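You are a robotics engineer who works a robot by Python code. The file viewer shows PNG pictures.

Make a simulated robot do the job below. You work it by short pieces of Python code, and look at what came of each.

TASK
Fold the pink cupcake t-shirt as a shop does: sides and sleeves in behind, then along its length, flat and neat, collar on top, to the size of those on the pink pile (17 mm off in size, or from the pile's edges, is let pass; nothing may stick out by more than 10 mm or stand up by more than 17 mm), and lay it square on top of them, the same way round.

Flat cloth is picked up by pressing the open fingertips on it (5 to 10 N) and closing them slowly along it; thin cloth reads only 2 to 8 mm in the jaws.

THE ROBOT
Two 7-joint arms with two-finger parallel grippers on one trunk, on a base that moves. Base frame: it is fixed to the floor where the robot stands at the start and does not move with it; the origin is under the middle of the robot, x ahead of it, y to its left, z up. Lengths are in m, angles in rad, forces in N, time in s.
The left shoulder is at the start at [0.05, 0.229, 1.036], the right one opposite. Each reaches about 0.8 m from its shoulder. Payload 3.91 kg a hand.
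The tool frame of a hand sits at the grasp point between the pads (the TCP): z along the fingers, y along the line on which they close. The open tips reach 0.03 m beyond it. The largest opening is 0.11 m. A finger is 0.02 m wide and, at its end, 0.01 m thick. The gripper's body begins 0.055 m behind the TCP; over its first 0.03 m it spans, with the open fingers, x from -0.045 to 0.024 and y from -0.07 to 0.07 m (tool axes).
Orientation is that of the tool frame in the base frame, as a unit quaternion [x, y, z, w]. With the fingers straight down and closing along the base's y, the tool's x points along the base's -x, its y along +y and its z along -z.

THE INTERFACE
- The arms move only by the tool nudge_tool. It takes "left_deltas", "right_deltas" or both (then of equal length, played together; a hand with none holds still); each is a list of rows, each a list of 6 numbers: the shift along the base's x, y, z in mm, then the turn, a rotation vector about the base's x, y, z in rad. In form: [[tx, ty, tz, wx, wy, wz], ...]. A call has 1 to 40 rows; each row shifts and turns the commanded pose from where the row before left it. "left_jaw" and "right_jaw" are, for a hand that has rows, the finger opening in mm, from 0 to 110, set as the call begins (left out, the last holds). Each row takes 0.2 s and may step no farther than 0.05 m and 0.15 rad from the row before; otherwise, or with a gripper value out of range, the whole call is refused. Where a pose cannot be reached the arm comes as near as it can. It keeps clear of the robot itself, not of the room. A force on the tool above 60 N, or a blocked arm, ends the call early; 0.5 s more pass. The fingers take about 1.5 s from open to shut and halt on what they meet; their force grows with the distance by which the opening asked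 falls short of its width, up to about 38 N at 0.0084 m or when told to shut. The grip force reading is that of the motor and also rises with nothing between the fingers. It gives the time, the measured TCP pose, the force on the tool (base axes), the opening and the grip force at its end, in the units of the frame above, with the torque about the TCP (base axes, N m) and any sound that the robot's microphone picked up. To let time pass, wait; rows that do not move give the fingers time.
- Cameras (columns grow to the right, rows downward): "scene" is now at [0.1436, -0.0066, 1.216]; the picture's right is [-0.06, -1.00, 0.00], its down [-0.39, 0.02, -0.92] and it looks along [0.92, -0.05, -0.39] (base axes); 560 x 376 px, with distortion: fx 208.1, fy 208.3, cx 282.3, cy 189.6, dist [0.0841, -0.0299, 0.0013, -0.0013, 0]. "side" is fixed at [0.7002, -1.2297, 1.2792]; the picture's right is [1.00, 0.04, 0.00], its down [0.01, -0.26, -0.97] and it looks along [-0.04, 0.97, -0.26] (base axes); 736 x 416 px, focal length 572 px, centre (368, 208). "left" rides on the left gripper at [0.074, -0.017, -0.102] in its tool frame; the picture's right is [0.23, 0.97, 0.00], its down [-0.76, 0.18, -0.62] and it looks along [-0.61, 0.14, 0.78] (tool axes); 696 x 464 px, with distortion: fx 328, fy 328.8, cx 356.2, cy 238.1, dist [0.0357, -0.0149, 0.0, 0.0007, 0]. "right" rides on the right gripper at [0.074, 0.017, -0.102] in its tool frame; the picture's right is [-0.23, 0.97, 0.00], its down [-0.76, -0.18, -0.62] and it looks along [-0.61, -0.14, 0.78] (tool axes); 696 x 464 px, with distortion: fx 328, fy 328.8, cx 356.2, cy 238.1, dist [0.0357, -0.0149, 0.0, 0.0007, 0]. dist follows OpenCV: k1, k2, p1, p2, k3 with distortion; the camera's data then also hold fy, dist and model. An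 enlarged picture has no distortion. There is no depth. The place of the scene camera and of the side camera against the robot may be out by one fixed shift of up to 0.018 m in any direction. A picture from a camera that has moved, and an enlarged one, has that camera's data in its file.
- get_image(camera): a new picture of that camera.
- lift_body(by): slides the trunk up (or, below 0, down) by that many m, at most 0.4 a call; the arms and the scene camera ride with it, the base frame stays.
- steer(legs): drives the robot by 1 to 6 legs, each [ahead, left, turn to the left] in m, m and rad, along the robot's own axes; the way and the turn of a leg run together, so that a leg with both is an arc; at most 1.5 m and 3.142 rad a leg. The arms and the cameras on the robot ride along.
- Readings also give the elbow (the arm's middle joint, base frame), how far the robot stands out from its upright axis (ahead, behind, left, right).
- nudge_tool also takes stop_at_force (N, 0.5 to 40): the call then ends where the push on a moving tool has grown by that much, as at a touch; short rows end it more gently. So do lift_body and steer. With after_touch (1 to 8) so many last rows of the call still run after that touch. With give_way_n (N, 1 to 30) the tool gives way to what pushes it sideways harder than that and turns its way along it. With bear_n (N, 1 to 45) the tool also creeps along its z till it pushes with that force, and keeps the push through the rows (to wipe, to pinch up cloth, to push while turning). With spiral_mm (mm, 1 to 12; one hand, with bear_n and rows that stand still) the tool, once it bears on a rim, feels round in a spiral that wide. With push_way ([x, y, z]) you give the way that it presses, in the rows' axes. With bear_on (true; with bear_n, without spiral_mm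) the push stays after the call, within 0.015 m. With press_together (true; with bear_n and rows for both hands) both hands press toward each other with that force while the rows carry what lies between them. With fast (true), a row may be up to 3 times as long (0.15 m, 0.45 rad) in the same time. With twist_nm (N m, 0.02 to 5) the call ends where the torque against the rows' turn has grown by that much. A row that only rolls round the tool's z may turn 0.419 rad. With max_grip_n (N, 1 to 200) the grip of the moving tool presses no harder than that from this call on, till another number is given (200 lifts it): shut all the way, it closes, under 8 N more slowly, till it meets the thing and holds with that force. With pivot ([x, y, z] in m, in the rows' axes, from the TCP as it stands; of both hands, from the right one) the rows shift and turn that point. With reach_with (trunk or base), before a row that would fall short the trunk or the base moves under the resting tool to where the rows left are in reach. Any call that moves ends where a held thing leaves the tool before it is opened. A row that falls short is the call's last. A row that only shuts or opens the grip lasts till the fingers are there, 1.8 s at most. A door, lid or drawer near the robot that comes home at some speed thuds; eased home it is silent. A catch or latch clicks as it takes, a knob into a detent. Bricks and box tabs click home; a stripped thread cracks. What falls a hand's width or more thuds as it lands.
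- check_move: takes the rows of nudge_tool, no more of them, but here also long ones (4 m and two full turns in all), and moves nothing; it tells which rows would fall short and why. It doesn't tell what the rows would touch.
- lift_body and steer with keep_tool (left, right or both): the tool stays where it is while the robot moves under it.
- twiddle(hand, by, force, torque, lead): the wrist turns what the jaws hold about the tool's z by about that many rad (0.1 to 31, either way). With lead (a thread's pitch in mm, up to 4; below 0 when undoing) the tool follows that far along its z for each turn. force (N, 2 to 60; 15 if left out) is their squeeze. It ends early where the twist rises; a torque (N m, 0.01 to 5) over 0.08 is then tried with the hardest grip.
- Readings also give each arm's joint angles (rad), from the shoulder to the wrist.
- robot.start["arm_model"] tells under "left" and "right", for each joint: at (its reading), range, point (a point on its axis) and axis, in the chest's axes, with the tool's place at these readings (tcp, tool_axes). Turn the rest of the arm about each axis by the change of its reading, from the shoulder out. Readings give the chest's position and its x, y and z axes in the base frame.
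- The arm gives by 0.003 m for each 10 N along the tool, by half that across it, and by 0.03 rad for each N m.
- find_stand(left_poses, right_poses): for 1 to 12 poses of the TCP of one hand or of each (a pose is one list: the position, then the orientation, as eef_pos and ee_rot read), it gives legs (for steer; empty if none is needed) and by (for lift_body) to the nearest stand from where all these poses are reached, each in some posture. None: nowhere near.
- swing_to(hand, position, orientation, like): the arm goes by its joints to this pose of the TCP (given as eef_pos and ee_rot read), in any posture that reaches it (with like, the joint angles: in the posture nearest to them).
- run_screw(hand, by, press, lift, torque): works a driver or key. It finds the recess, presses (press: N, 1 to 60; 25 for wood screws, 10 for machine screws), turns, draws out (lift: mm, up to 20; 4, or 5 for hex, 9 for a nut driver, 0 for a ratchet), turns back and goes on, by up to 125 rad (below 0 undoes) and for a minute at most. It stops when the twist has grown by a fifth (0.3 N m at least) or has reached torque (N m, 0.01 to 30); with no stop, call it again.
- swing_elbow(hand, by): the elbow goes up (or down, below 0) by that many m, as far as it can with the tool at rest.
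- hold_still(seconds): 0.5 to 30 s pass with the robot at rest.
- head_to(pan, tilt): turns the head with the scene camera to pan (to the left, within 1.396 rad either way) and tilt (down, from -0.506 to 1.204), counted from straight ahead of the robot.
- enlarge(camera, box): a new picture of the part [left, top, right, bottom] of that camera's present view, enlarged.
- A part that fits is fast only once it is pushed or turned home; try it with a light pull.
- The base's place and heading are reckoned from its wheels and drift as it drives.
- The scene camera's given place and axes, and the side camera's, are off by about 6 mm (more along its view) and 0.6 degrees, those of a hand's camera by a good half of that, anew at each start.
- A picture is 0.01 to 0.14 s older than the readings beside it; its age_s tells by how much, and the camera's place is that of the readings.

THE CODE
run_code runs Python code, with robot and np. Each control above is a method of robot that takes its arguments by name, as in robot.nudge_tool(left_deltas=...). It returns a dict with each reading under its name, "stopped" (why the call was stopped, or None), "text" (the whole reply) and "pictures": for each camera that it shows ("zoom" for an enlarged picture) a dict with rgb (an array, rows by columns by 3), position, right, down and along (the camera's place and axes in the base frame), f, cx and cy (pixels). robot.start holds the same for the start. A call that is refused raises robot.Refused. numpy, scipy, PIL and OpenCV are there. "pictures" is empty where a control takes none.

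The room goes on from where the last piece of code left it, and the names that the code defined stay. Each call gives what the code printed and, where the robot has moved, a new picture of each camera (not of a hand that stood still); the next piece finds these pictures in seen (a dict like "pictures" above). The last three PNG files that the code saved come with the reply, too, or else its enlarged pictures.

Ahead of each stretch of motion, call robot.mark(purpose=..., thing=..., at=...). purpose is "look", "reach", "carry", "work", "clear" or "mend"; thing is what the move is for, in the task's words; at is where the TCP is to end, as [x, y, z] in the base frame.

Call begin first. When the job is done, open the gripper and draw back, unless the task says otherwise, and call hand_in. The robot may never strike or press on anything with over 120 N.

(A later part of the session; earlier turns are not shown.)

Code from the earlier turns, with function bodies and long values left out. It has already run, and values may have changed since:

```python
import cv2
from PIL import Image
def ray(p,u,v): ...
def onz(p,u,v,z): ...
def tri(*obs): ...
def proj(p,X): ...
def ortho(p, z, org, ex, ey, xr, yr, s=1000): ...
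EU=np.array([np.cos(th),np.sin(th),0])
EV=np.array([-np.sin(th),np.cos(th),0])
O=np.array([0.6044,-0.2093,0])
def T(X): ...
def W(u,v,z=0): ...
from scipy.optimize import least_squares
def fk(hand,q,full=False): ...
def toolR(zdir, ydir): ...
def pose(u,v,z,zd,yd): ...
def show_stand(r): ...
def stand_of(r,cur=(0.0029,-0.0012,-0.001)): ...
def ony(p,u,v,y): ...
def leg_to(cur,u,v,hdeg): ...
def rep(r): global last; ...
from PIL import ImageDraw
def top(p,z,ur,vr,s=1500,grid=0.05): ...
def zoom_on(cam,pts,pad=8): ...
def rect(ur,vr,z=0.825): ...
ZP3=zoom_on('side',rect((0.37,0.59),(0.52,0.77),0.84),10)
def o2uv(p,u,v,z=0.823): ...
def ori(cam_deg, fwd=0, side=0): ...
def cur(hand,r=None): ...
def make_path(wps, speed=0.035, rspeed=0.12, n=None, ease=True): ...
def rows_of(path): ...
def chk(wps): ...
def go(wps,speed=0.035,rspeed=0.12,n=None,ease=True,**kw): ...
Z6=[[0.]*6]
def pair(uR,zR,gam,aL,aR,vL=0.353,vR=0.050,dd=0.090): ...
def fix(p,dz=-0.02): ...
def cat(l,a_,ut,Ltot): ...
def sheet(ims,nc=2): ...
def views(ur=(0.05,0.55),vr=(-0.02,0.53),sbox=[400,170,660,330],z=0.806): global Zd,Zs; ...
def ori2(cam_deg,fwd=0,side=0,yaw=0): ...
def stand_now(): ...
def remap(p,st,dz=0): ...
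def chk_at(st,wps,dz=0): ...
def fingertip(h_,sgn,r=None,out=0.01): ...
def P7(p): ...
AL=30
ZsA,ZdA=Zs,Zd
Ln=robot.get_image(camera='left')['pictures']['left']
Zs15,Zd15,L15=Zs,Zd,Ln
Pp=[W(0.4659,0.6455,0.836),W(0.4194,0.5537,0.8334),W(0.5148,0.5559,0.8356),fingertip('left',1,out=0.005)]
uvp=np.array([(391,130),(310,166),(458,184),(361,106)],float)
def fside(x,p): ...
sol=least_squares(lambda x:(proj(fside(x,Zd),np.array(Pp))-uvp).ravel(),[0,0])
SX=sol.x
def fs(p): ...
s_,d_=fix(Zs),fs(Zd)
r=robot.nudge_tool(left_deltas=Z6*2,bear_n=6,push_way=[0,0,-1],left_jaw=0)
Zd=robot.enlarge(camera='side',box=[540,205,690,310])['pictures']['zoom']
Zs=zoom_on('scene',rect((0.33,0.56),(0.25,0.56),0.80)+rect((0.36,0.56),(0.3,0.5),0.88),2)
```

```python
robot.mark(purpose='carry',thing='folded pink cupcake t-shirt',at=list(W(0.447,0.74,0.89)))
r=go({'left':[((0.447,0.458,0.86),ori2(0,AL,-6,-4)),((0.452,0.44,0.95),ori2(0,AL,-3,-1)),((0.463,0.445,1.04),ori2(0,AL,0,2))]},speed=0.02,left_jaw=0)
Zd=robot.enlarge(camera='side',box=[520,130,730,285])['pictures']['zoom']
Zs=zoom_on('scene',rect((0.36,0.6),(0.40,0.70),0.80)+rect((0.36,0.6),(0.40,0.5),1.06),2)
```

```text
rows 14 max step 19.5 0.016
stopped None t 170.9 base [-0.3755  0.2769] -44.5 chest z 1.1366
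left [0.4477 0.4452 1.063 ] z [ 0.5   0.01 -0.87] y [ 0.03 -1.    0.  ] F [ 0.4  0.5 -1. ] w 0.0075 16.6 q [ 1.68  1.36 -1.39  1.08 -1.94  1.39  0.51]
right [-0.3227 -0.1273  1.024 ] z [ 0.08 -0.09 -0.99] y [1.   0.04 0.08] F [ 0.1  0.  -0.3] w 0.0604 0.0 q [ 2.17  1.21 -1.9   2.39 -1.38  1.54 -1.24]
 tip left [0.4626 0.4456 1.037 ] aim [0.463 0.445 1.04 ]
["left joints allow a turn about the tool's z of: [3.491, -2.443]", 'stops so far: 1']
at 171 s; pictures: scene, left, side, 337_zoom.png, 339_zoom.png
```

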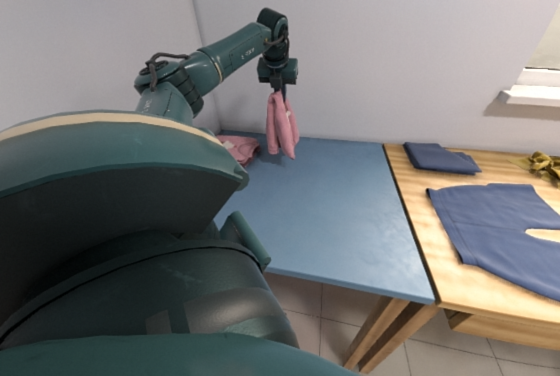

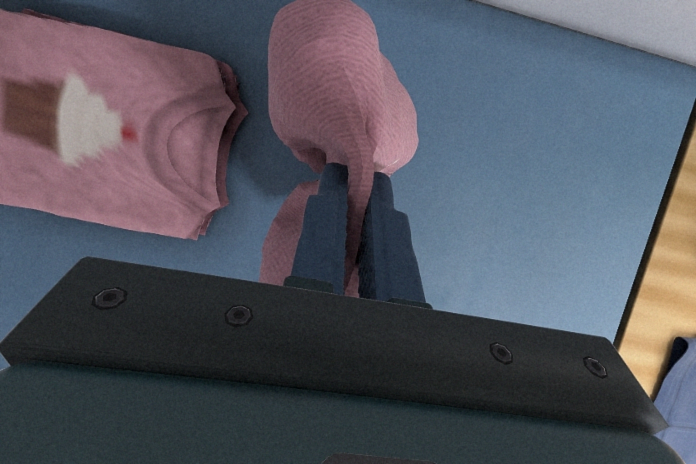

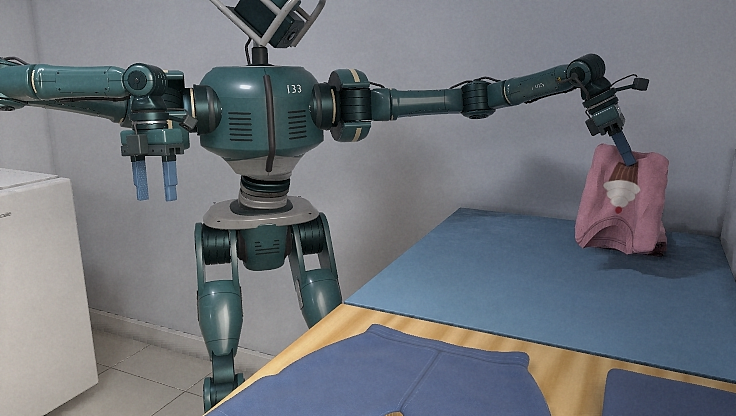

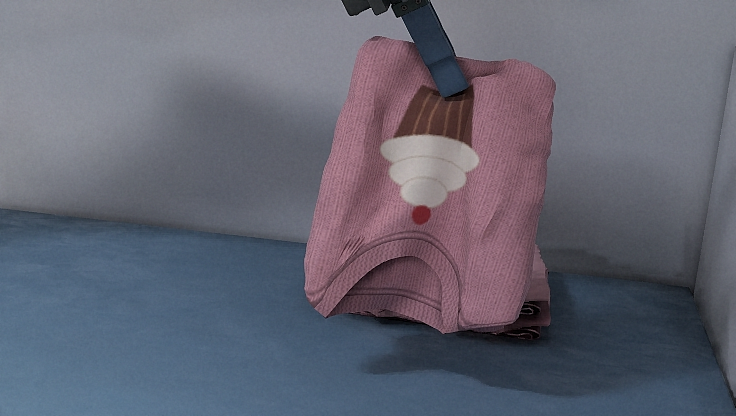

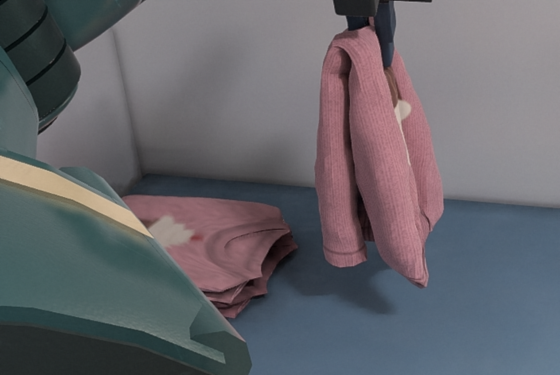

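```python
S16=dict(seen);s_,d_=fix(Zs),fs(Zd)
def onu(p,x,y,u):
    o,dd=ray(p,x,y);return T(o+dd*(u-T(o)[0])/(dd@EU))
def onv(p,x,y,v):
    o,dd=ray(p,x,y);return T(o+dd*(v-T(o)[1])/(dd@EV))
print('tip side',proj(d_,fingertip('left',1,out=0.005)),'scene',proj(s_,fingertip('left',1,out=0.005)))
for nm,obs in [('HPS near',[(s_,425,286),(d_,326,317)])]:
    x,res=tri(*obs);print(nm,T(x),np.round(res,4))
for u in (0.365,0.38): print('hem near',onu(s_,345,265,u))
for nm,xy,v in [('near shoulder',(305,292),0.41),('far shoulder',(516,320),0.41),('HPS far',(443,333),0.40),('near top',(360,50),0.445),('far top',(555,85),0.445),('near mid',(328,170),0.43),('far mid',(545,200),0.43)]: print(nm,onv(d_,*xy,v))
for nm,xy in [('pile near fold',(0,0))]: pass
top(S16['left'],0.834,(0.35,0.62),(0.49,0.82),2000,0.02).save('t1.png')
```

```text
tip side [[455.265  99.49 ]] scene [[383.8039  59.3977]]
HPS near [0.3868 0.3799 0.8592] [0.0012 0.0012]
hem near [0.365  0.4507 0.8862]
hem near [0.38   0.4548 0.877 ]
near shoulder [0.3655 0.41   0.8681]
far shoulder [0.5265 0.41   0.867 ]
HPS far [0.4748 0.4    0.8512]
near top [0.3869 0.445  1.071 ]
far top [0.5329 0.445  1.053 ]
near mid [0.3726 0.43   0.9707]
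far mid [0.5363 0.43   0.963 ]
at 171 s; pictures: t1.png
```

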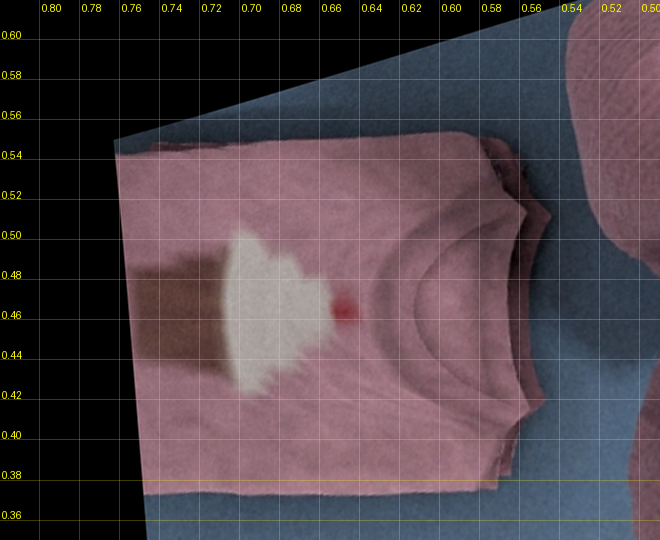

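```python
def side_ortho(p,u,vr,zr,s=2000,grid=0.02):
    zs=np.arange(zr[1],zr[0],-1/s);vs=np.arange(vr[1],vr[0],-1/s);V,Zz=np.meshgrid(vs,zs)
    P=O+u*EU+V[...,None]*EV+Zz[...,None]*np.array([0,0,1.])
    uv=proj(p,P.reshape(-1,3)).astype(np.float32).reshape(V.shape+(2,))
    I=Image.fromarray(cv2.remap(np.ascontiguousarray(p['rgb']),uv[...,0],uv[...,1],cv2.INTER_CUBIC));dr=ImageDraw.Draw(I,'RGBA')
    for z in np.arange(np.ceil(zr[0]/grid)*grid,zr[1],grid):
        y=(zr[1]-z)*s;dr.line([(0,y),(I.width,y)],fill=(255,255,0,60));dr.text((2,y-11),'%.2f'%z,fill=(255,255,0,255))
    for v in np.arange(np.ceil(vr[0]/grid)*grid,vr[1],grid):
        x=(vr[1]-v)*s;dr.line([(x,0),(x,I.height)],fill=(255,255,0,60));dr.text((x+2,2),'%.2f'%v,fill=(255,255,0,255))
    return I
def front_ortho(p,v,ur,zr,s=2000,grid=0.02):
    zs=np.arange(zr[1],zr[0],-1/s);us=np.arange(ur[0],ur[1],1/s);Uu,Zz=np.meshgrid(us,zs)
    P=O+Uu[...,None]*EU+v*EV+Zz[...,None]*np.array([0,0,1.])
    uv=proj(p,P.reshape(-1,3)).astype(np.float32).reshape(Uu.shape+(2,))
    I=Image.fromarray(cv2.remap(np.ascontiguousarray(p['rgb']),uv[...,0],uv[...,1],cv2.INTER_CUBIC));dr=ImageDraw.Draw(I,'RGBA')
    for z in np.arange(np.ceil(zr[0]/grid)*grid,zr[1],grid):
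        y=(zr[1]-z)*s;dr.line([(0,y),(I.width,y)],fill=(255,255,0,60));dr.text((2,y-11),'%.2f'%z,fill=(255,255,0,255))
    for u in np.arange(np.ceil(ur[0]/grid)*grid,ur[1],grid):
        x=(u-ur[0])*s;dr.line([(x,0),(x,I.height)],fill=(255,255,0,60));dr.text((x+2,2),'%.2f'%u,fill=(255,255,0,255))
    return I
Zs16=zoom_on('scene',rect((0.36,0.56),(0.36,0.52),0.84)+rect((0.36,0.56),(0.40,0.5),1.09),2)
sheet([side_ortho(fix(ZsA),0.39,(0.36,0.56),(0.82,1.12)),side_ortho(fix(Zs16),0.38,(0.35,0.55),(0.80,1.10)),front_ortho(fs(ZdA),0.44,(0.35,0.59),(0.82,1.12)),front_ortho(fs(Zd),0.425,(0.34,0.58),(0.80,1.10))],2).save('t1.png')
Image.fromarray(Zs16['rgb']).save('t2.png')
```

```text
at 173 s; pictures: t1.png, t2.png
```

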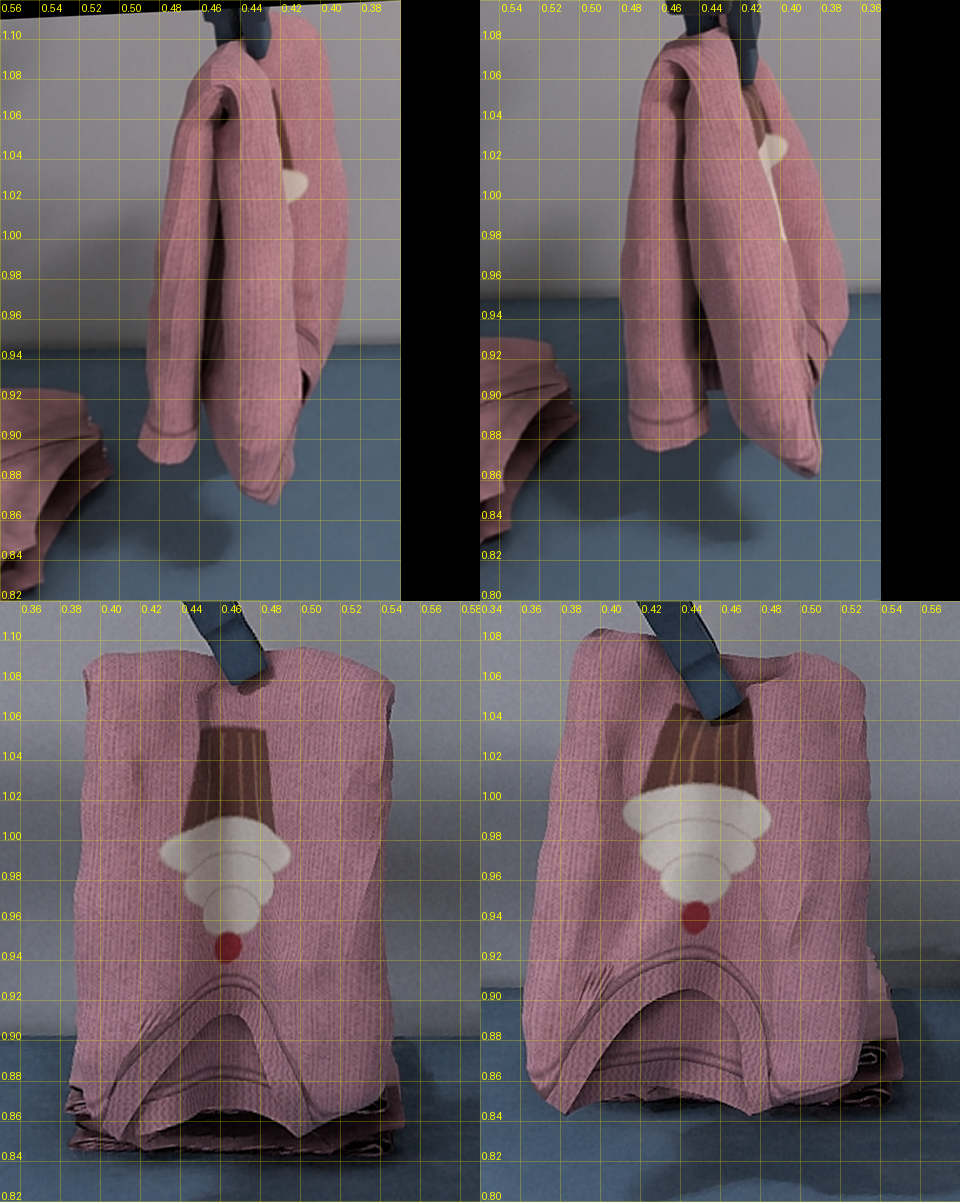

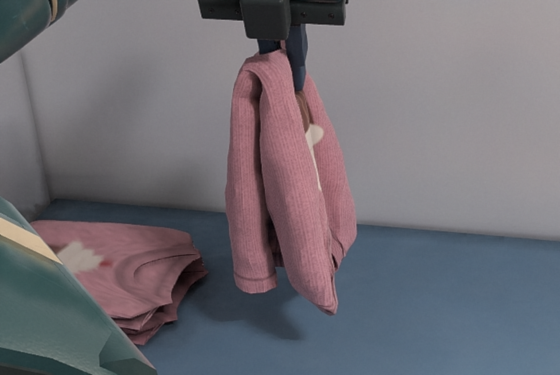

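```python
AL=34
W1=[((0.464,0.50,0.997),ori2(0,33,-2,2)),((0.464,0.56,0.976),ori2(0,AL,-4,2)),((0.464,0.62,0.945),ori2(0,AL,-4,2))]
W2=[((0.464,0.665,0.902),ori2(0,AL,-2,2)),((0.464,0.69,0.868),ori2(0,AL,4,2))]
W3=[((0.463,0.715,0.863),ori2(0,AL,11,2)),((0.463,0.738,0.862),ori2(0,AL,18,2))]
c_=chk({'left':[cur('left')]+W1+W2+W3})
def pileviews(zmax=0.95,z=0.86):
    global Zs,Zd,Ln
    Zd=robot.enlarge(camera='side',box=[555,180,705,270])['pictures']['zoom']
    Zs=zoom_on('scene',rect((0.35,0.58),(0.47,0.80),0.80)+rect((0.36,0.56),(0.55,0.75),zmax),2)
    Ln=robot.get_image(camera='left')['pictures']['left']
if 'every row' in c_['text']:
    r=go({'left':W1},speed=0.016)
    pileviews()
```

```text
every row is in reach
rows 15 max step 15.7 0.015
stopped None t 176.0 base [-0.3755  0.2769] -44.5 chest z 1.1366
left [0.4475 0.622  0.9692] z [ 0.56 -0.03 -0.83] y [ 0.04 -1.    0.06] F [ 0.5  0.1 -0.7] w 0.0075 16.5 q [ 1.45  1.62 -1.5   0.89 -1.53  0.94  0.1 ]
right [-0.3228 -0.1272  1.024 ] z [ 0.08 -0.09 -0.99] y [1.   0.04 0.08] F [ 0.2  0.2 -0.2] w 0.0604 0.0 q [ 2.17  1.21 -1.9   2.39 -1.38  1.54 -1.24]
 tip left [0.4643 0.6211 0.9444] aim [0.464 0.62  0.945]
["left joints allow a turn about the tool's z of: [2.967, -2.793]", 'stops so far: 1']
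at 176 s; pictures: scene, left, side, 345_zoom.png, 347_zoom.png
```

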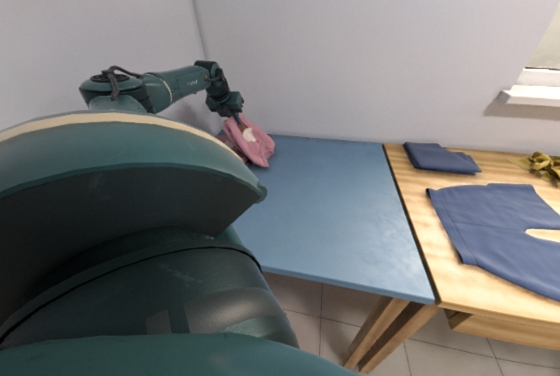

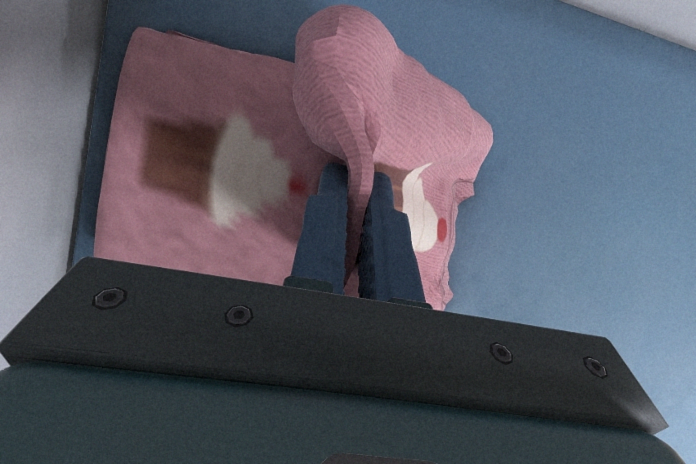

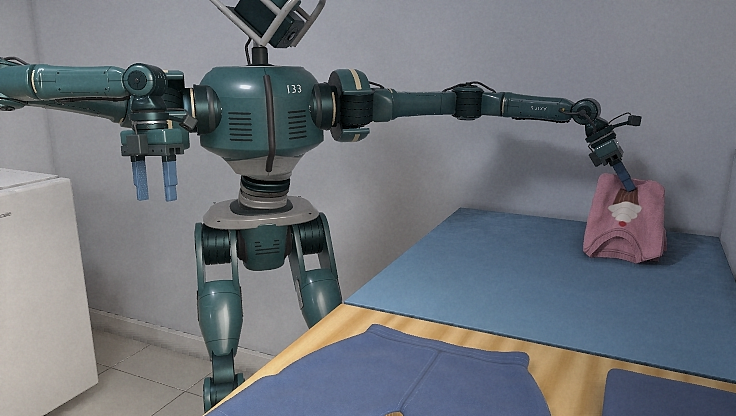

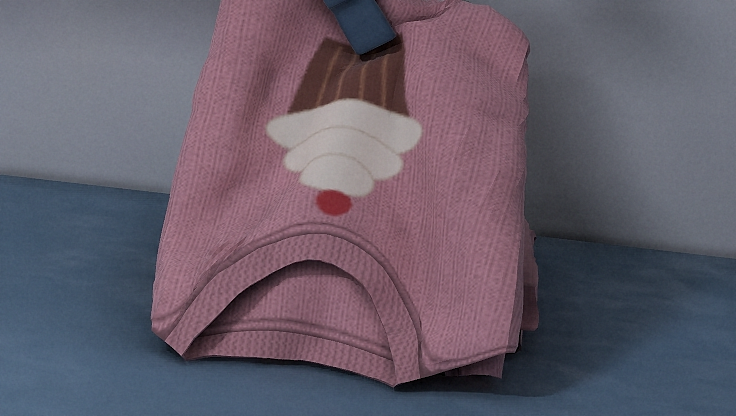

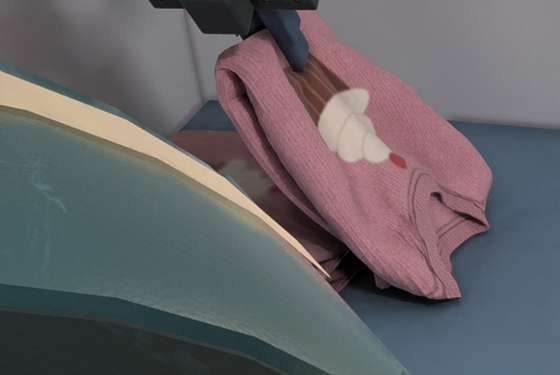

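```python
S17=dict(seen)
print('wall/table edge',[T(onz(S17['left'],*uv,0.80)) for uv in [(105,30),(90,130),(68,270)]])
print('pile fold corners',[T(onz(S17['left'],*uv,0.833)) for uv in [(133,30),(112,120),(94,250)]],'cherry',T(onz(S17['left'],296,187,0.836)))
r=go({'left':W2},speed=0.015)
pileviews(0.9)
top(Ln,0.86,(0.35,0.62),(0.47,0.82),2000,0.02).save('t1.png');Image.fromarray(Zd['rgb']).save('t2.png');Image.fromarray(Zs['rgb']).save('t3.png')
```

```text
wall/table edge [array([0.5444, 0.807 , 0.8   ]), array([0.4703, 0.8057, 0.8   ]), array([0.3613, 0.8039, 0.8   ])]
pile fold corners [array([0.5392, 0.7731, 0.833 ]), array([0.4782, 0.7762, 0.833 ]), array([0.3883, 0.7731, 0.833 ])] cherry [0.4636 0.6481 0.836 ]
rows 9 max step 14.5 0.036
stopped None t 178.6 base [-0.3755  0.2769] -44.5 chest z 1.1366
left [0.4469 0.6858 0.8927] z [ 0.56  0.07 -0.83] y [ 0.03 -1.   -0.07] F [ 0.7 -0.  -0.1] w 0.0075 16.5 q [ 1.24  1.52 -1.7   0.62 -1.16  0.7  -0.18]
right [-0.3228 -0.1274  1.0239] z [ 0.08 -0.09 -0.99] y [1.   0.04 0.08] F [ 0.2  0.3 -0.1] w 0.0604 0.0 q [ 2.17  1.21 -1.9   2.39 -1.38  1.54 -1.24]
 tip left [0.4636 0.688  0.8679] aim [0.464 0.69  0.868]
["left joints allow a turn about the tool's z of: [2.793, -3.142]", 'stops so far: 1']
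at 179 s; pictures: scene, left, side, t1.png, t2.png, t3.png
```

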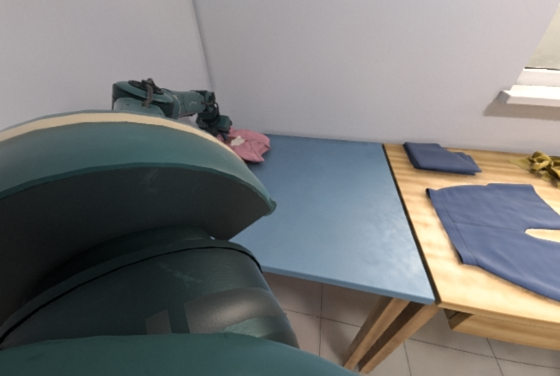

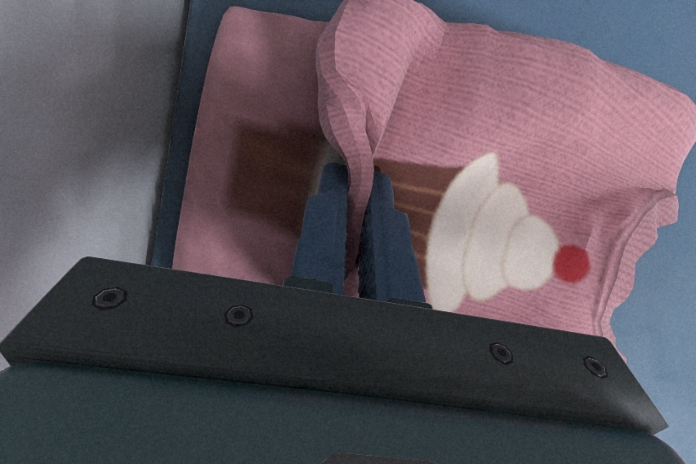

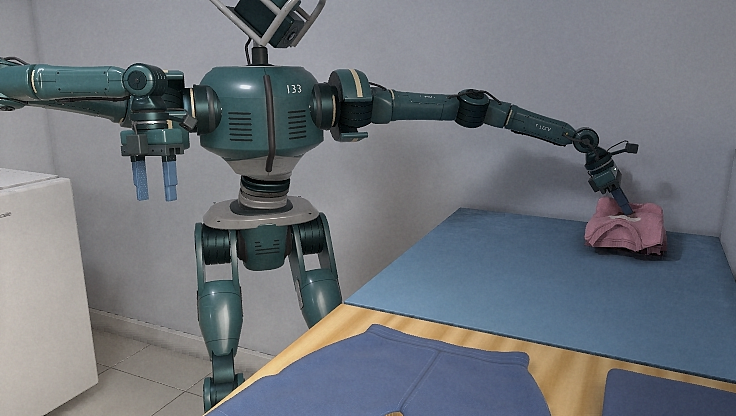

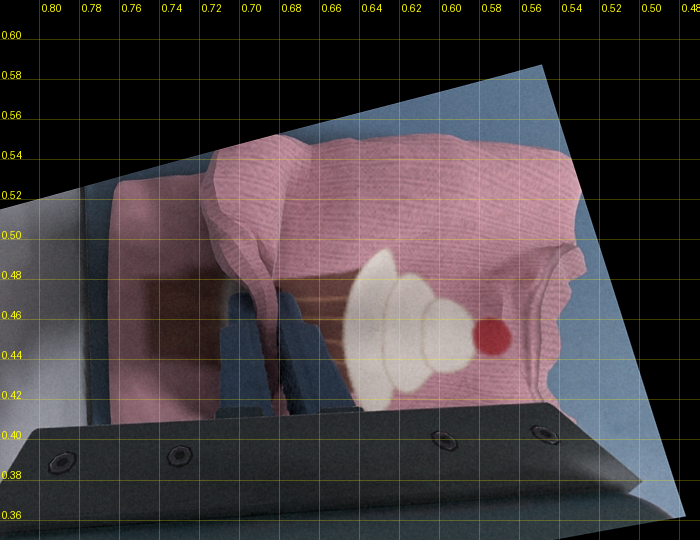

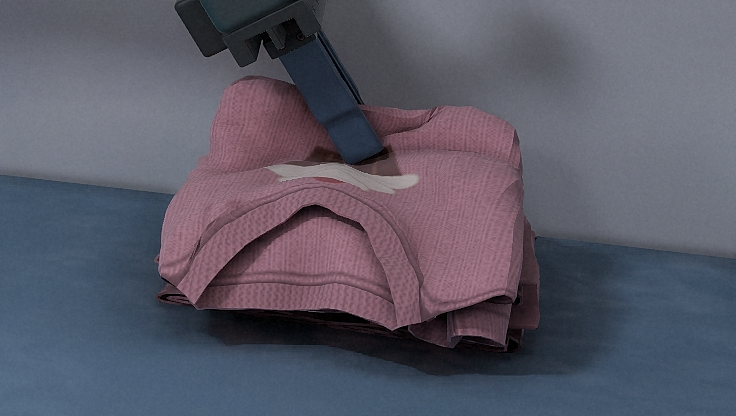

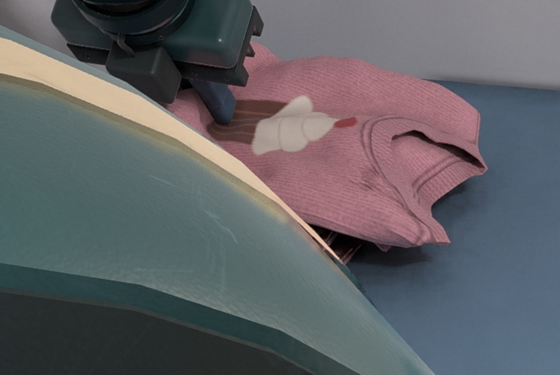

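```python
def body_ext(p):
    tip,Rr=p;pts=np.array([[x,y,z] for x in (-0.026,0.026) for y in (-0.074,0.074) for z in (-0.085,-0.115,-0.145)]+[[-0.046,y,z] for y in (-0.022,0.022) for z in (-0.095,-0.14)])
    Q=np.array([T(W(*tip)+q) for q in Rr.apply(pts)]);return round(Q[:,1].max(),4),round(Q[:,2].min(),4)
W3=[((0.463,0.713,0.864),ori2(0,AL,12,2)),((0.463,0.737,0.863),ori2(0,AL,20,2))]
print([body_ext(p) for p in W3])
r=go({'left':W3},speed=0.009,rspeed=0.05)
pileviews(0.9)
top(Ln,0.86,(0.35,0.62),(0.47,0.82),2000,0.02).save('t1.png');Image.fromarray(Zd['rgb']).save('t2.png');Image.fromarray(Zs['rgb']).save('t3.png')
```

```text
[(np.float64(0.7713), np.float64(0.9033)), (np.float64(0.785), np.float64(0.8902))]
rows 8 max step 7.1 0.046
stopped None t 180.7 base [-0.3755  0.2769] -44.5 chest z 1.1366
left [0.4464 0.7288 0.8868] z [ 0.55  0.3  -0.78] y [ 0.03 -0.94 -0.34] F [ 0.6 -0.5  0. ] w 0.0075 16.9 q [ 1.21  1.49 -1.75  0.57 -1.43  0.63 -0.09]
right [-0.3228 -0.1274  1.0239] z [ 0.08 -0.09 -0.99] y [1.   0.04 0.08] F [ 0.1  0.1 -0.2] w 0.0604 0.1 q [ 2.17  1.21 -1.9   2.39 -1.38  1.54 -1.24]
 tip left [0.4629 0.7378 0.8634] aim [0.463 0.737 0.863]
["left joints allow a turn about the tool's z of: [2.793, -2.967]", 'stops so far: 1']
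at 181 s; pictures: scene, left, side, t1.png, t2.png, t3.png
```

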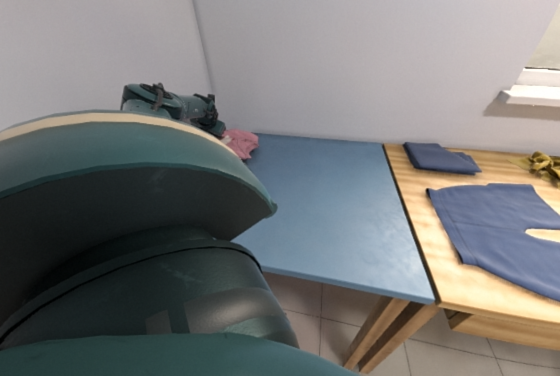

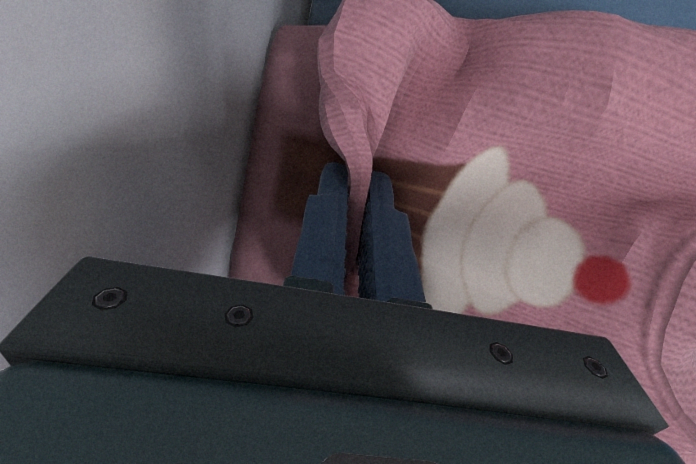

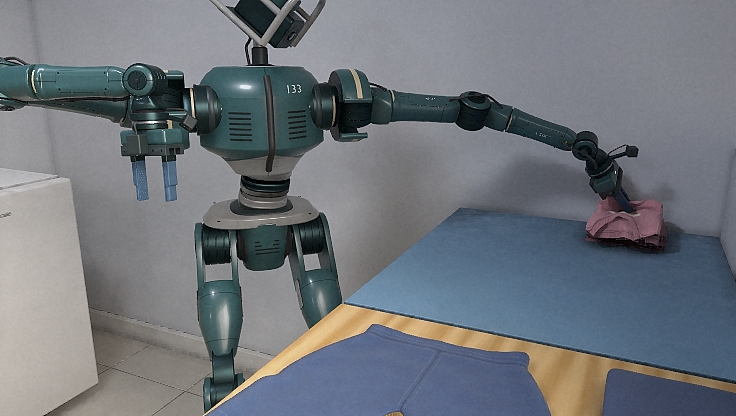

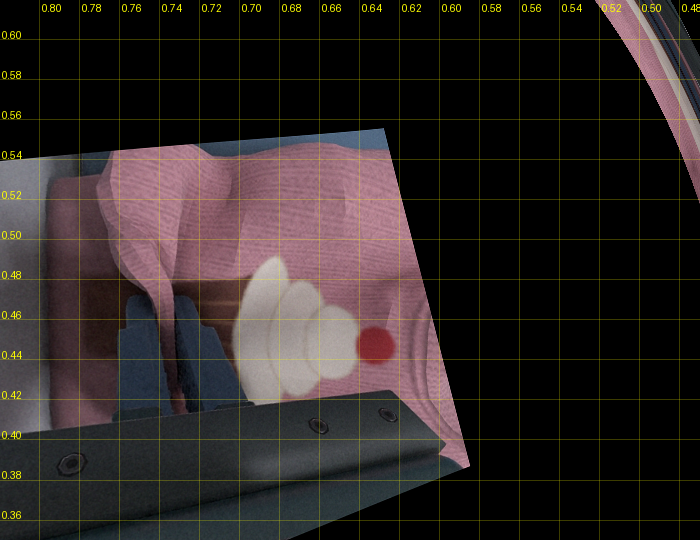

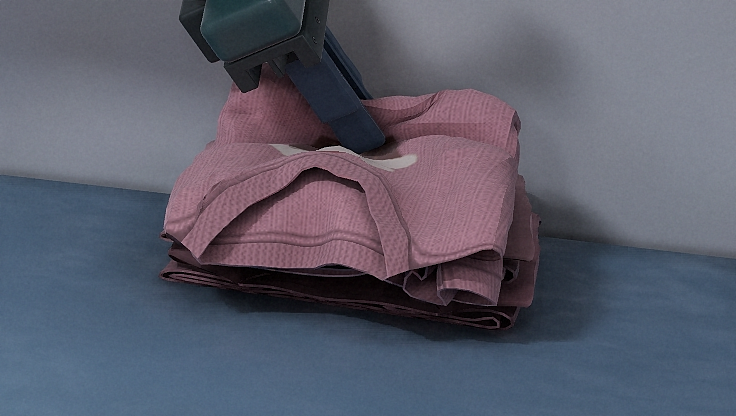

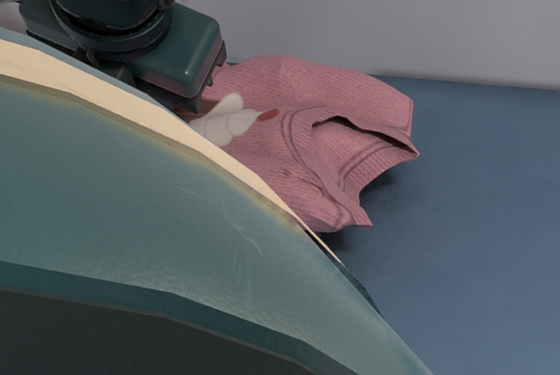

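```python
print(cur('left'))
pileviews(0.90)
```

```text
(array([0.4629, 0.7378, 0.8634]), Rotation.from_matrix(array([[ 0.7047, -0.3413,  0.6221],
                            [-0.4765, -0.8772,  0.0585],
                            [ 0.5257, -0.3376, -0.7808]])))
at 181 s; pictures: 362_zoom.png, 364_zoom.png
```

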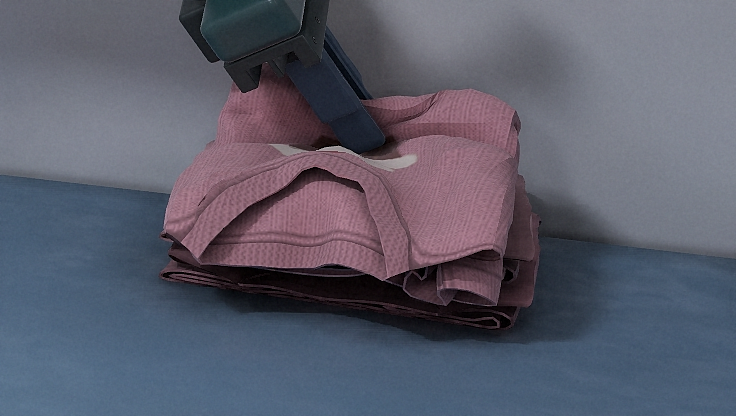

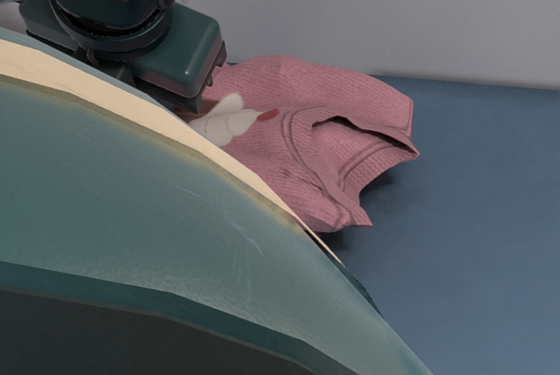

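```python
Image.fromarray(Ln['rgb']).resize((1392,928),Image.LANCZOS).save('a.png')
Zd2=robot.enlarge(camera='side',box=[620,215,690,260])['pictures']['zoom']
Image.fromarray(Zd2['rgb']).resize((1392,int(1392*Zd2['rgb'].shape[0]/Zd2['rgb'].shape[1])),Image.LANCZOS).save('b.png')
top(Ln,0.85,(0.33,0.60),(0.50,0.82),s=2500,grid=0.02).save('c.png')
print(Zd2['rgb'].shape)
for s_ in (20,24,26,28,30,34):
    print(s_,body_ext(((0.463,0.752,0.863),ori2(0,34,s_,2))))
```

```text
(416, 736, 3)
20 (np.float64(0.8), np.float64(0.8902))
24 (np.float64(0.7944), np.float64(0.884))
26 (np.float64(0.7916), np.float64(0.8808))
28 (np.float64(0.7886), np.float64(0.8776))
30 (np.float64(0.7857), np.float64(0.8744))
34 (np.float64(0.7796), np.float64(0.868))
at 181 s; pictures: a.png, b.png, c.png
```

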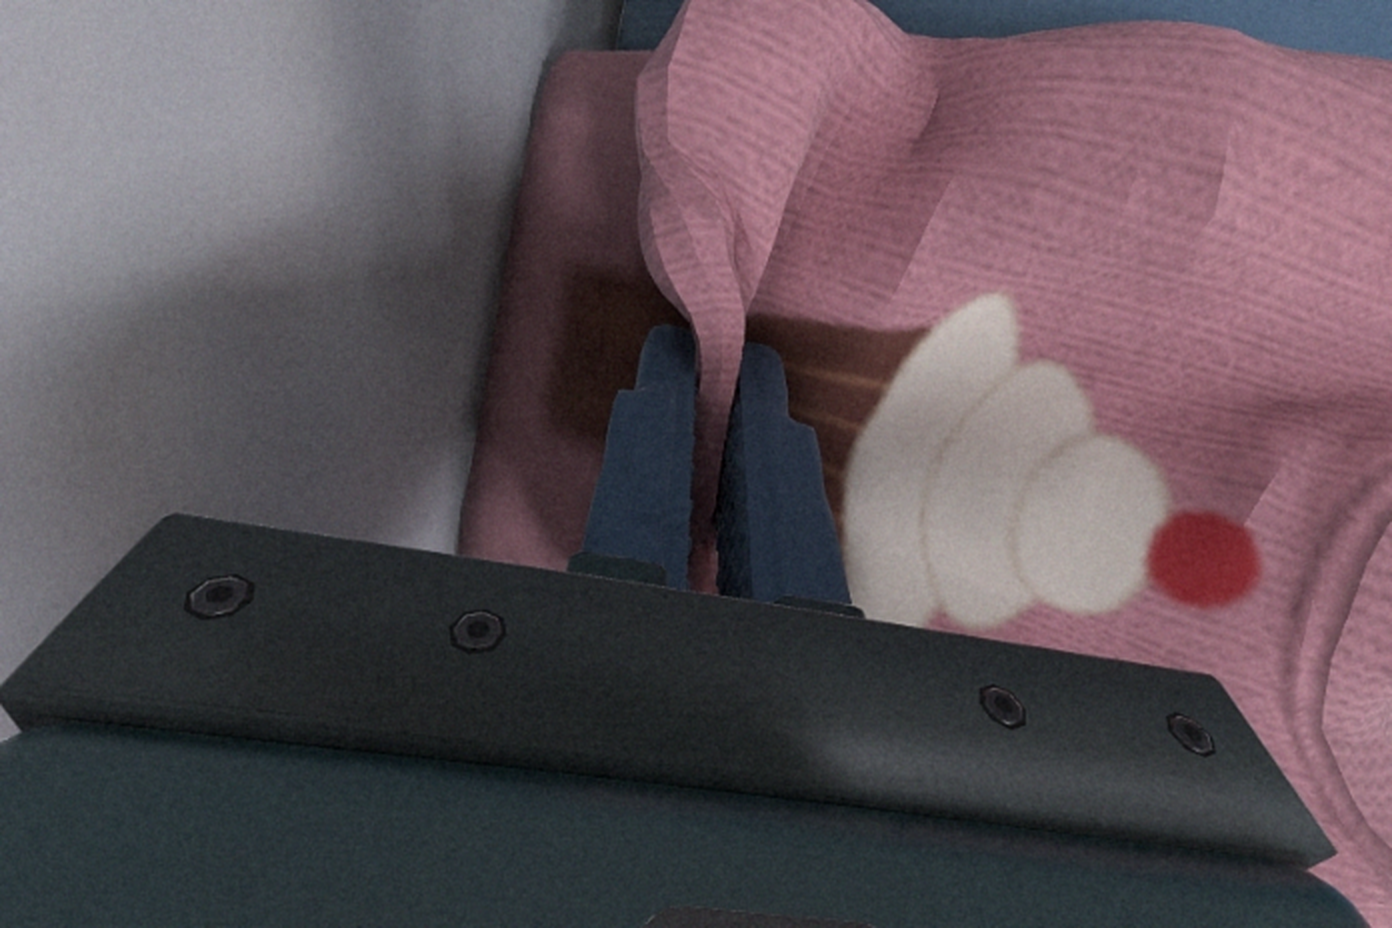

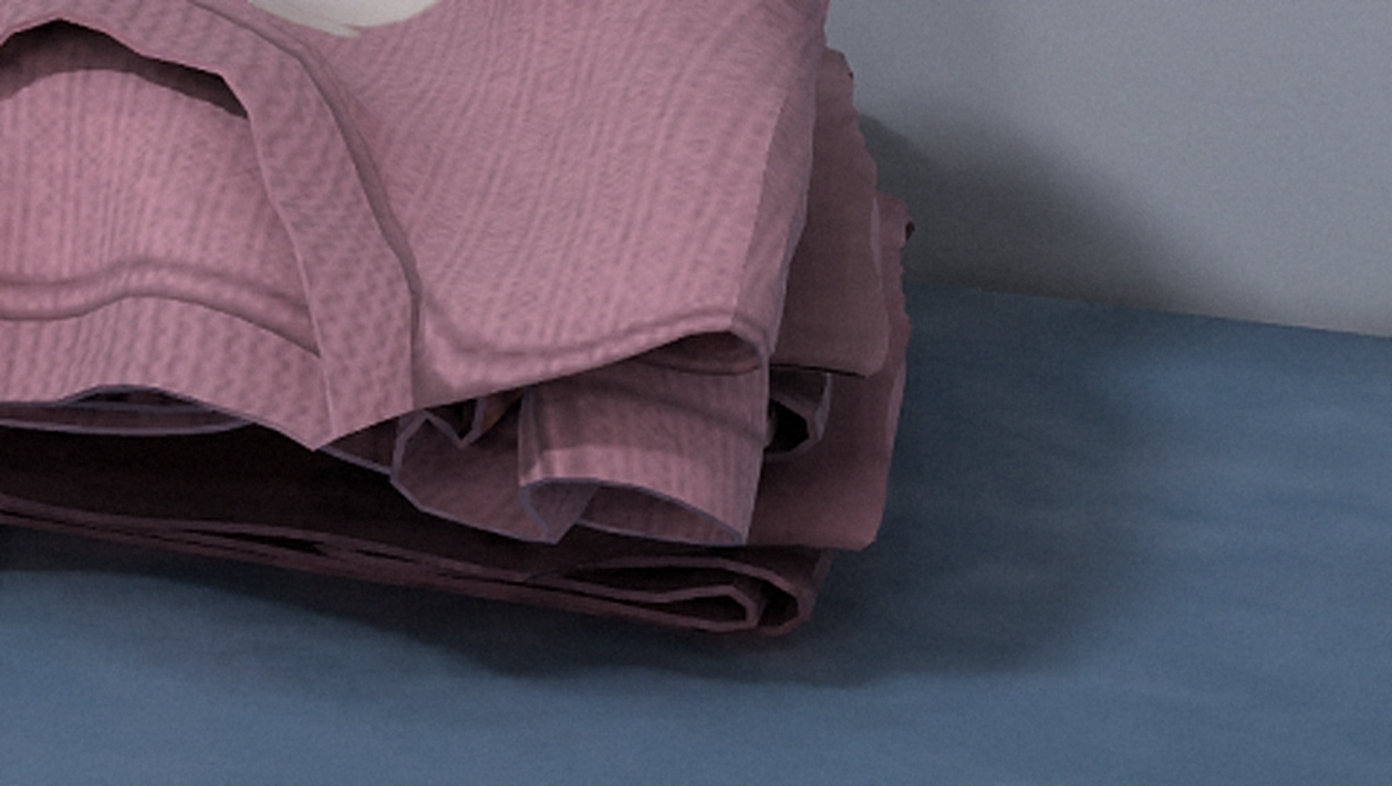

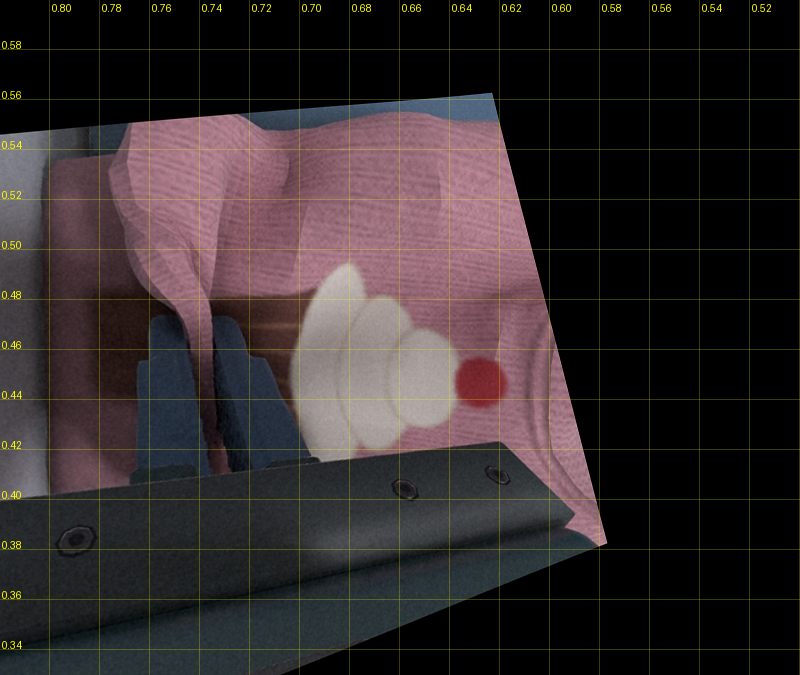

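```python
print('cam',T(Ln['position']))
names=[k for k,v in globals().items() if isinstance(v,dict) and 'rgb' in v]
for k in names:
    v=globals()[k];print(k,np.round(T(v['position']),3),v['rgb'].shape,round(v['f']))
print(robot.start.keys())
import os
print(sorted(os.listdir('.'))[:50])
```

```text
cam [0.4516 0.703  1.0102]
A [ 0.49  -0.9    1.279] (416, 736, 3) 1290
B [-0.503  0.005  1.216] (375, 560, 3) 657
C [ 0.49  -0.9    1.279] (416, 736, 3) 3496
D [-0.503  0.005  1.216] (375, 560, 3) 1305
E [-0.503  0.005  1.216] (375, 560, 3) 463
p [-0.214  0.116  1.248] (376, 560, 3) 208
G [ 0.49  -0.9    1.279] (416, 736, 3) 1213
Z1 [-0.214  0.116  1.268] (375, 560, 3) 527
ZP1 [-0.214  0.116  1.268] (375, 560, 3) 1255
ZP2 [0.086 0.298 1.312] (460, 696, 3) 1340
ZP3 [ 0.49  -0.9    1.279] (416, 736, 3) 3476
z1 [ 0.49  -0.9    1.279] (416, 736, 3) 1486
z2 [-0.002  0.279  1.435] (460, 696, 3) 767
z3 [0.008 0.125 1.341] (460, 696, 3) 697
Z [-0.214  0.116  1.268] (375, 560, 3) 552
Zs [-0.257  0.279  1.284] (375, 560, 3) 1234
Zd [ 0.49  -0.9    1.279] (416, 736, 3) 2642
Zd2 [ 0.49  -0.9    1.279] (416, 736, 3) 5283
a2f [-0.214  0.116  1.249] (375, 560, 3) 1120
a3f [ 0.49  -0.9    1.259] (416, 736, 3) 4402
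Ln [0.452 0.703 1.01 ] (464, 696, 3) 328
Rn [-0.024  0.452  0.927] (464, 696, 3) 328
Zb [-0.242  0.329  1.281] (375, 560, 3) 832
ZL [0.473 0.479 1.225] (460, 696, 3) 566
ZsA [-0.256  0.279  1.282] (375, 560, 3) 806
ZdA [ 0.49  -0.9    1.279] (416, 736, 3) 1358
Zs15 [-0.257  0.279  1.284] (375, 560, 3) 1159
Zd15 [ 0.49  -0.9    1.279] (416, 736, 3) 1902
L15 [0.448 0.514 1.046] (464, 696, 3) 328
d_ [ 0.476 -0.91   1.269] (416, 736, 3) 1534
Zs16 [-0.256  0.279  1.284] (375, 560, 3) 823
dict_keys(['stopped', 'text', 'clock', 'left_eef_pos', 'left_ee_rot', 'left_contact_force', 'left_moment', 'left_grip_width', 'left_finger_force', 'left_joint angles', 'left_elbow', 'right_eef_pos', 'right_ee_rot', 'right_contact_force', 'right_moment', 'right_grip_width', 'right_finger_force', 'right_joint angles', 'right_elbow', 'trunk travel left (down, up)', 'robot x, y, heading', 'stands out', 'chest position', 'chest axes', 'head pan, tilt', 'pictures', 'arm_model'])
['.link', '.mark', '.new', '.shown', 'a.png', 'b.png', 'c.png', 'now.json', 'o1.png', 'o2.png', 'pics', 'printed.txt', 't0.png', 't1.png', 't2.png', 't3.png']
at 181 s; pictures: none, as the robot has not moved
```

```python
def reproj(p,q):
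    # render picture p in the view of q (same camera position)
    h,w=q['rgb'].shape[:2]
    xs,ys=np.meshgrid(np.arange(w),np.arange(h))
    d=((xs-q['cx'])/q['f'])[...,None]*np.array(q['right'])+((ys-q['cy'])/q['f'])[...,None]*np.array(q['down'])+np.array(q['along'])
    uv=proj(p,np.array(p['position'])+d.reshape(-1,3)).astype(np.float32).reshape(h,w,2)
    return Image.fromarray(cv2.remap(np.ascontiguousarray(p['rgb']),uv[...,0],uv[...,1],cv2.INTER_CUBIC))
ims=[reproj(x,Zd) for x in (ZP3,Zd15,Zd)]
bl=Image.blend(ims[0],ims[2],0.5)
sheet(ims+[bl]).save('a.png')
print(sorted(os.listdir('pics'))[-30:])
```

```text
['355_scene.json', '355_scene.png', '355_side.json', '355_side.png', '357_zoom.json', '357_zoom.png', '358_scene.json', '358_scene.png', '359_zoom.json', '359_zoom.png', '360_left.json', '360_left.png', '361_left.json', '361_left.png', '361_right.json', '361_right.png', '361_scene.json', '361_scene.png', '361_side.json', '361_side.png', '362_zoom.json', '362_zoom.png', '363_scene.json', '363_scene.png', '364_zoom.json', '364_zoom.png', '365_left.json', '365_left.png', '366_zoom.json', '366_zoom.png']
at 181 s; pictures: a.png
```

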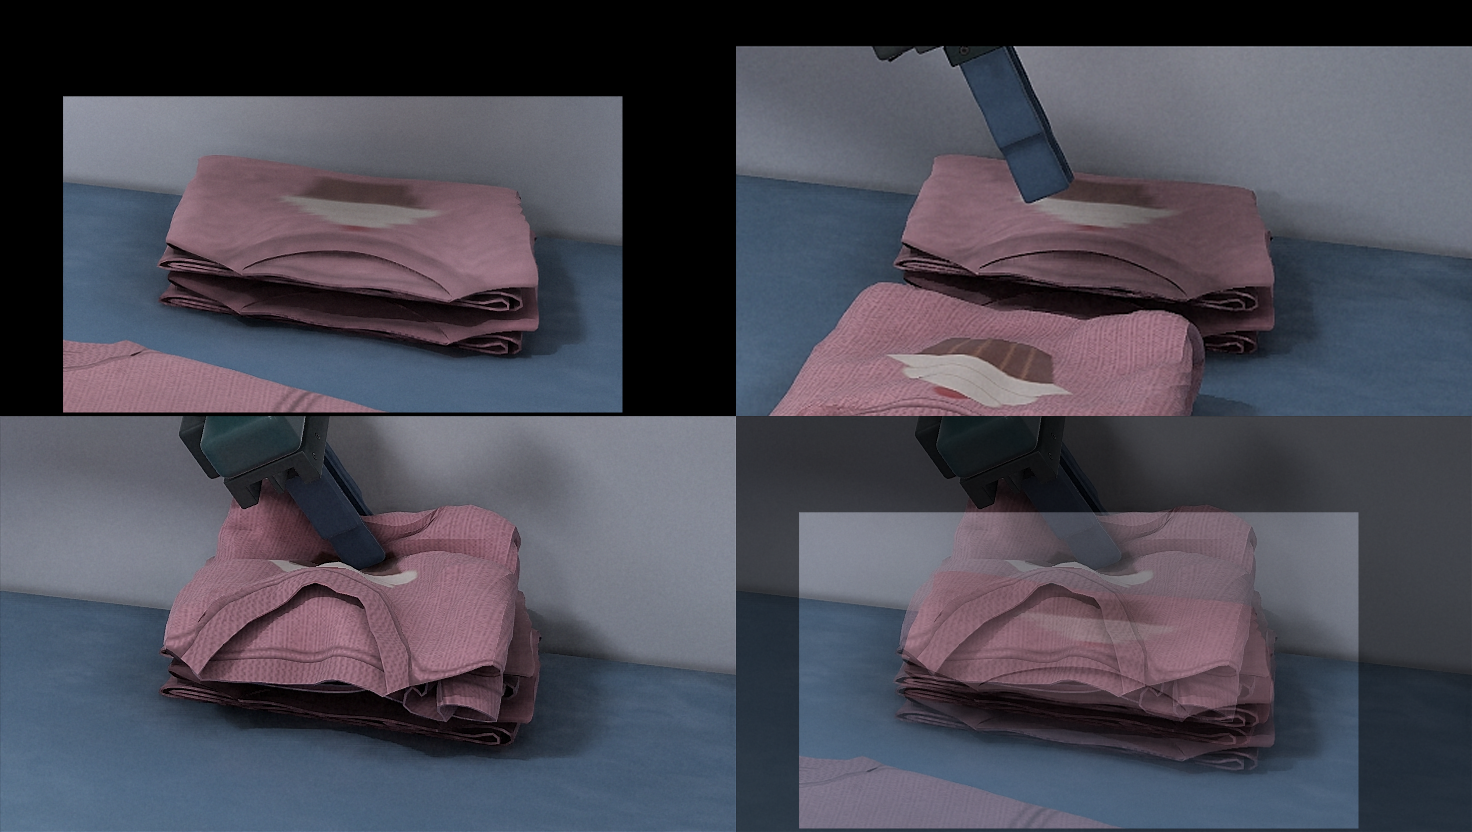

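```python
import json,re
def loadp(name):
    j=json.load(open('pics/'+name+'.json'));j['rgb']=np.array(Image.open('pics/'+name+'.png').convert('RGB'));return j
fl=sorted([f[:-4] for f in os.listdir('pics') if f.endswith('.png') and os.path.exists('pics/'+f[:-4]+'.json')],key=lambda s:int(s.split('_')[0]))
print(json.load(open('pics/361_side.json')))
sel=[]
for f in fl:
    n=int(f.split('_')[0])
    if n>=325:
        j=json.load(open('pics/'+f+'.json'))
        if 'position' in j:
            pos=T(j['position'])
            print(f,np.round(pos,3),round(j['f']))
            if pos[1]<-0.8 and f.endswith('zoom'): sel.append(f)
print(sel)
```

```text
{'position': [0.7003, -1.2297, 1.2792], 'right': [0.9991, 0.0422, 0.0], 'down': [0.0108, -0.256, -0.9666], 'along': [-0.0408, 0.9658, -0.2562], 'f': 571.5, 'cx': 368.0, 'cy': 208.0, 'age_s': 0.027}
325_scene [-0.257  0.279  1.284] 208
325_left [0.447 0.5   0.968] 328
325_side [ 0.49  -0.9    1.279] 572
325_right [-0.317 -0.043  1.117] 328
331_zoom [0.448 0.5   0.959] 510
332_zoom [ 0.49  -0.9    1.279] 2264
333_scene [-0.257  0.279  1.284] 208
334_zoom [-0.257  0.279  1.284] 1310
335_left [0.448 0.5   0.959] 328
335_side [ 0.49  -0.9    1.279] 572
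335_right [-0.317 -0.043  1.117] 328
335_scene [-0.257  0.279  1.284] 208
337_zoom [ 0.49  -0.9    1.279] 1534
338_scene [-0.256  0.279  1.284] 208
339_zoom [-0.256  0.279  1.284] 812
340_side [ 0.49  -0.9    1.279] 572
340_right [-0.317 -0.043  1.117] 328
340_scene [-0.256  0.279  1.284] 208
340_left [0.46  0.463 1.188] 328
341_scene [-0.256  0.279  1.284] 208
342_zoom [-0.256  0.279  1.284] 823
345_zoom [ 0.49  -0.9    1.279] 2642
346_scene [-0.256  0.279  1.284] 208
347_zoom [-0.256  0.279  1.284] 1129
348_left [0.451 0.647 1.093] 328
349_scene [-0.256  0.279  1.284] 208
349_left [0.451 0.647 1.093] 328
349_right [-0.317 -0.043  1.117] 328
349_side [ 0.49  -0.9    1.279] 572
351_zoom [ 0.49  -0.9    1.279] 2642
352_scene [-0.256  0.279  1.284] 208
353_zoom [-0.256  0.279  1.284] 1234
354_left [0.451 0.696 1.019] 328
355_scene [-0.256  0.279  1.284] 208
355_right [-0.317 -0.043  1.117] 328
355_side [ 0.49  -0.9    1.279] 572
355_left [0.451 0.696 1.019] 328
357_zoom [ 0.49  -0.9    1.279] 2642
358_scene [-0.257  0.279  1.284] 208
359_zoom [-0.257  0.279  1.284] 1234
360_left [0.452 0.703 1.01 ] 328
361_scene [-0.257  0.279  1.284] 208
361_side [ 0.49  -0.9    1.279] 572
361_left [0.452 0.703 1.01 ] 328
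361_right [-0.317 -0.043  1.117] 328
362_zoom [ 0.49  -0.9    1.279] 2642
363_scene [-0.257  0.279  1.284] 208
364_zoom [-0.257  0.279  1.284] 1234
365_left [0.452 0.703 1.01 ] 328
366_zoom [ 0.49  -0.9    1.279] 5283
['332_zoom', '337_zoom', '345_zoom', '351_zoom', '357_zoom', '362_zoom', '366_zoom']
at 181 s; pictures: none, as the robot has not moved
```

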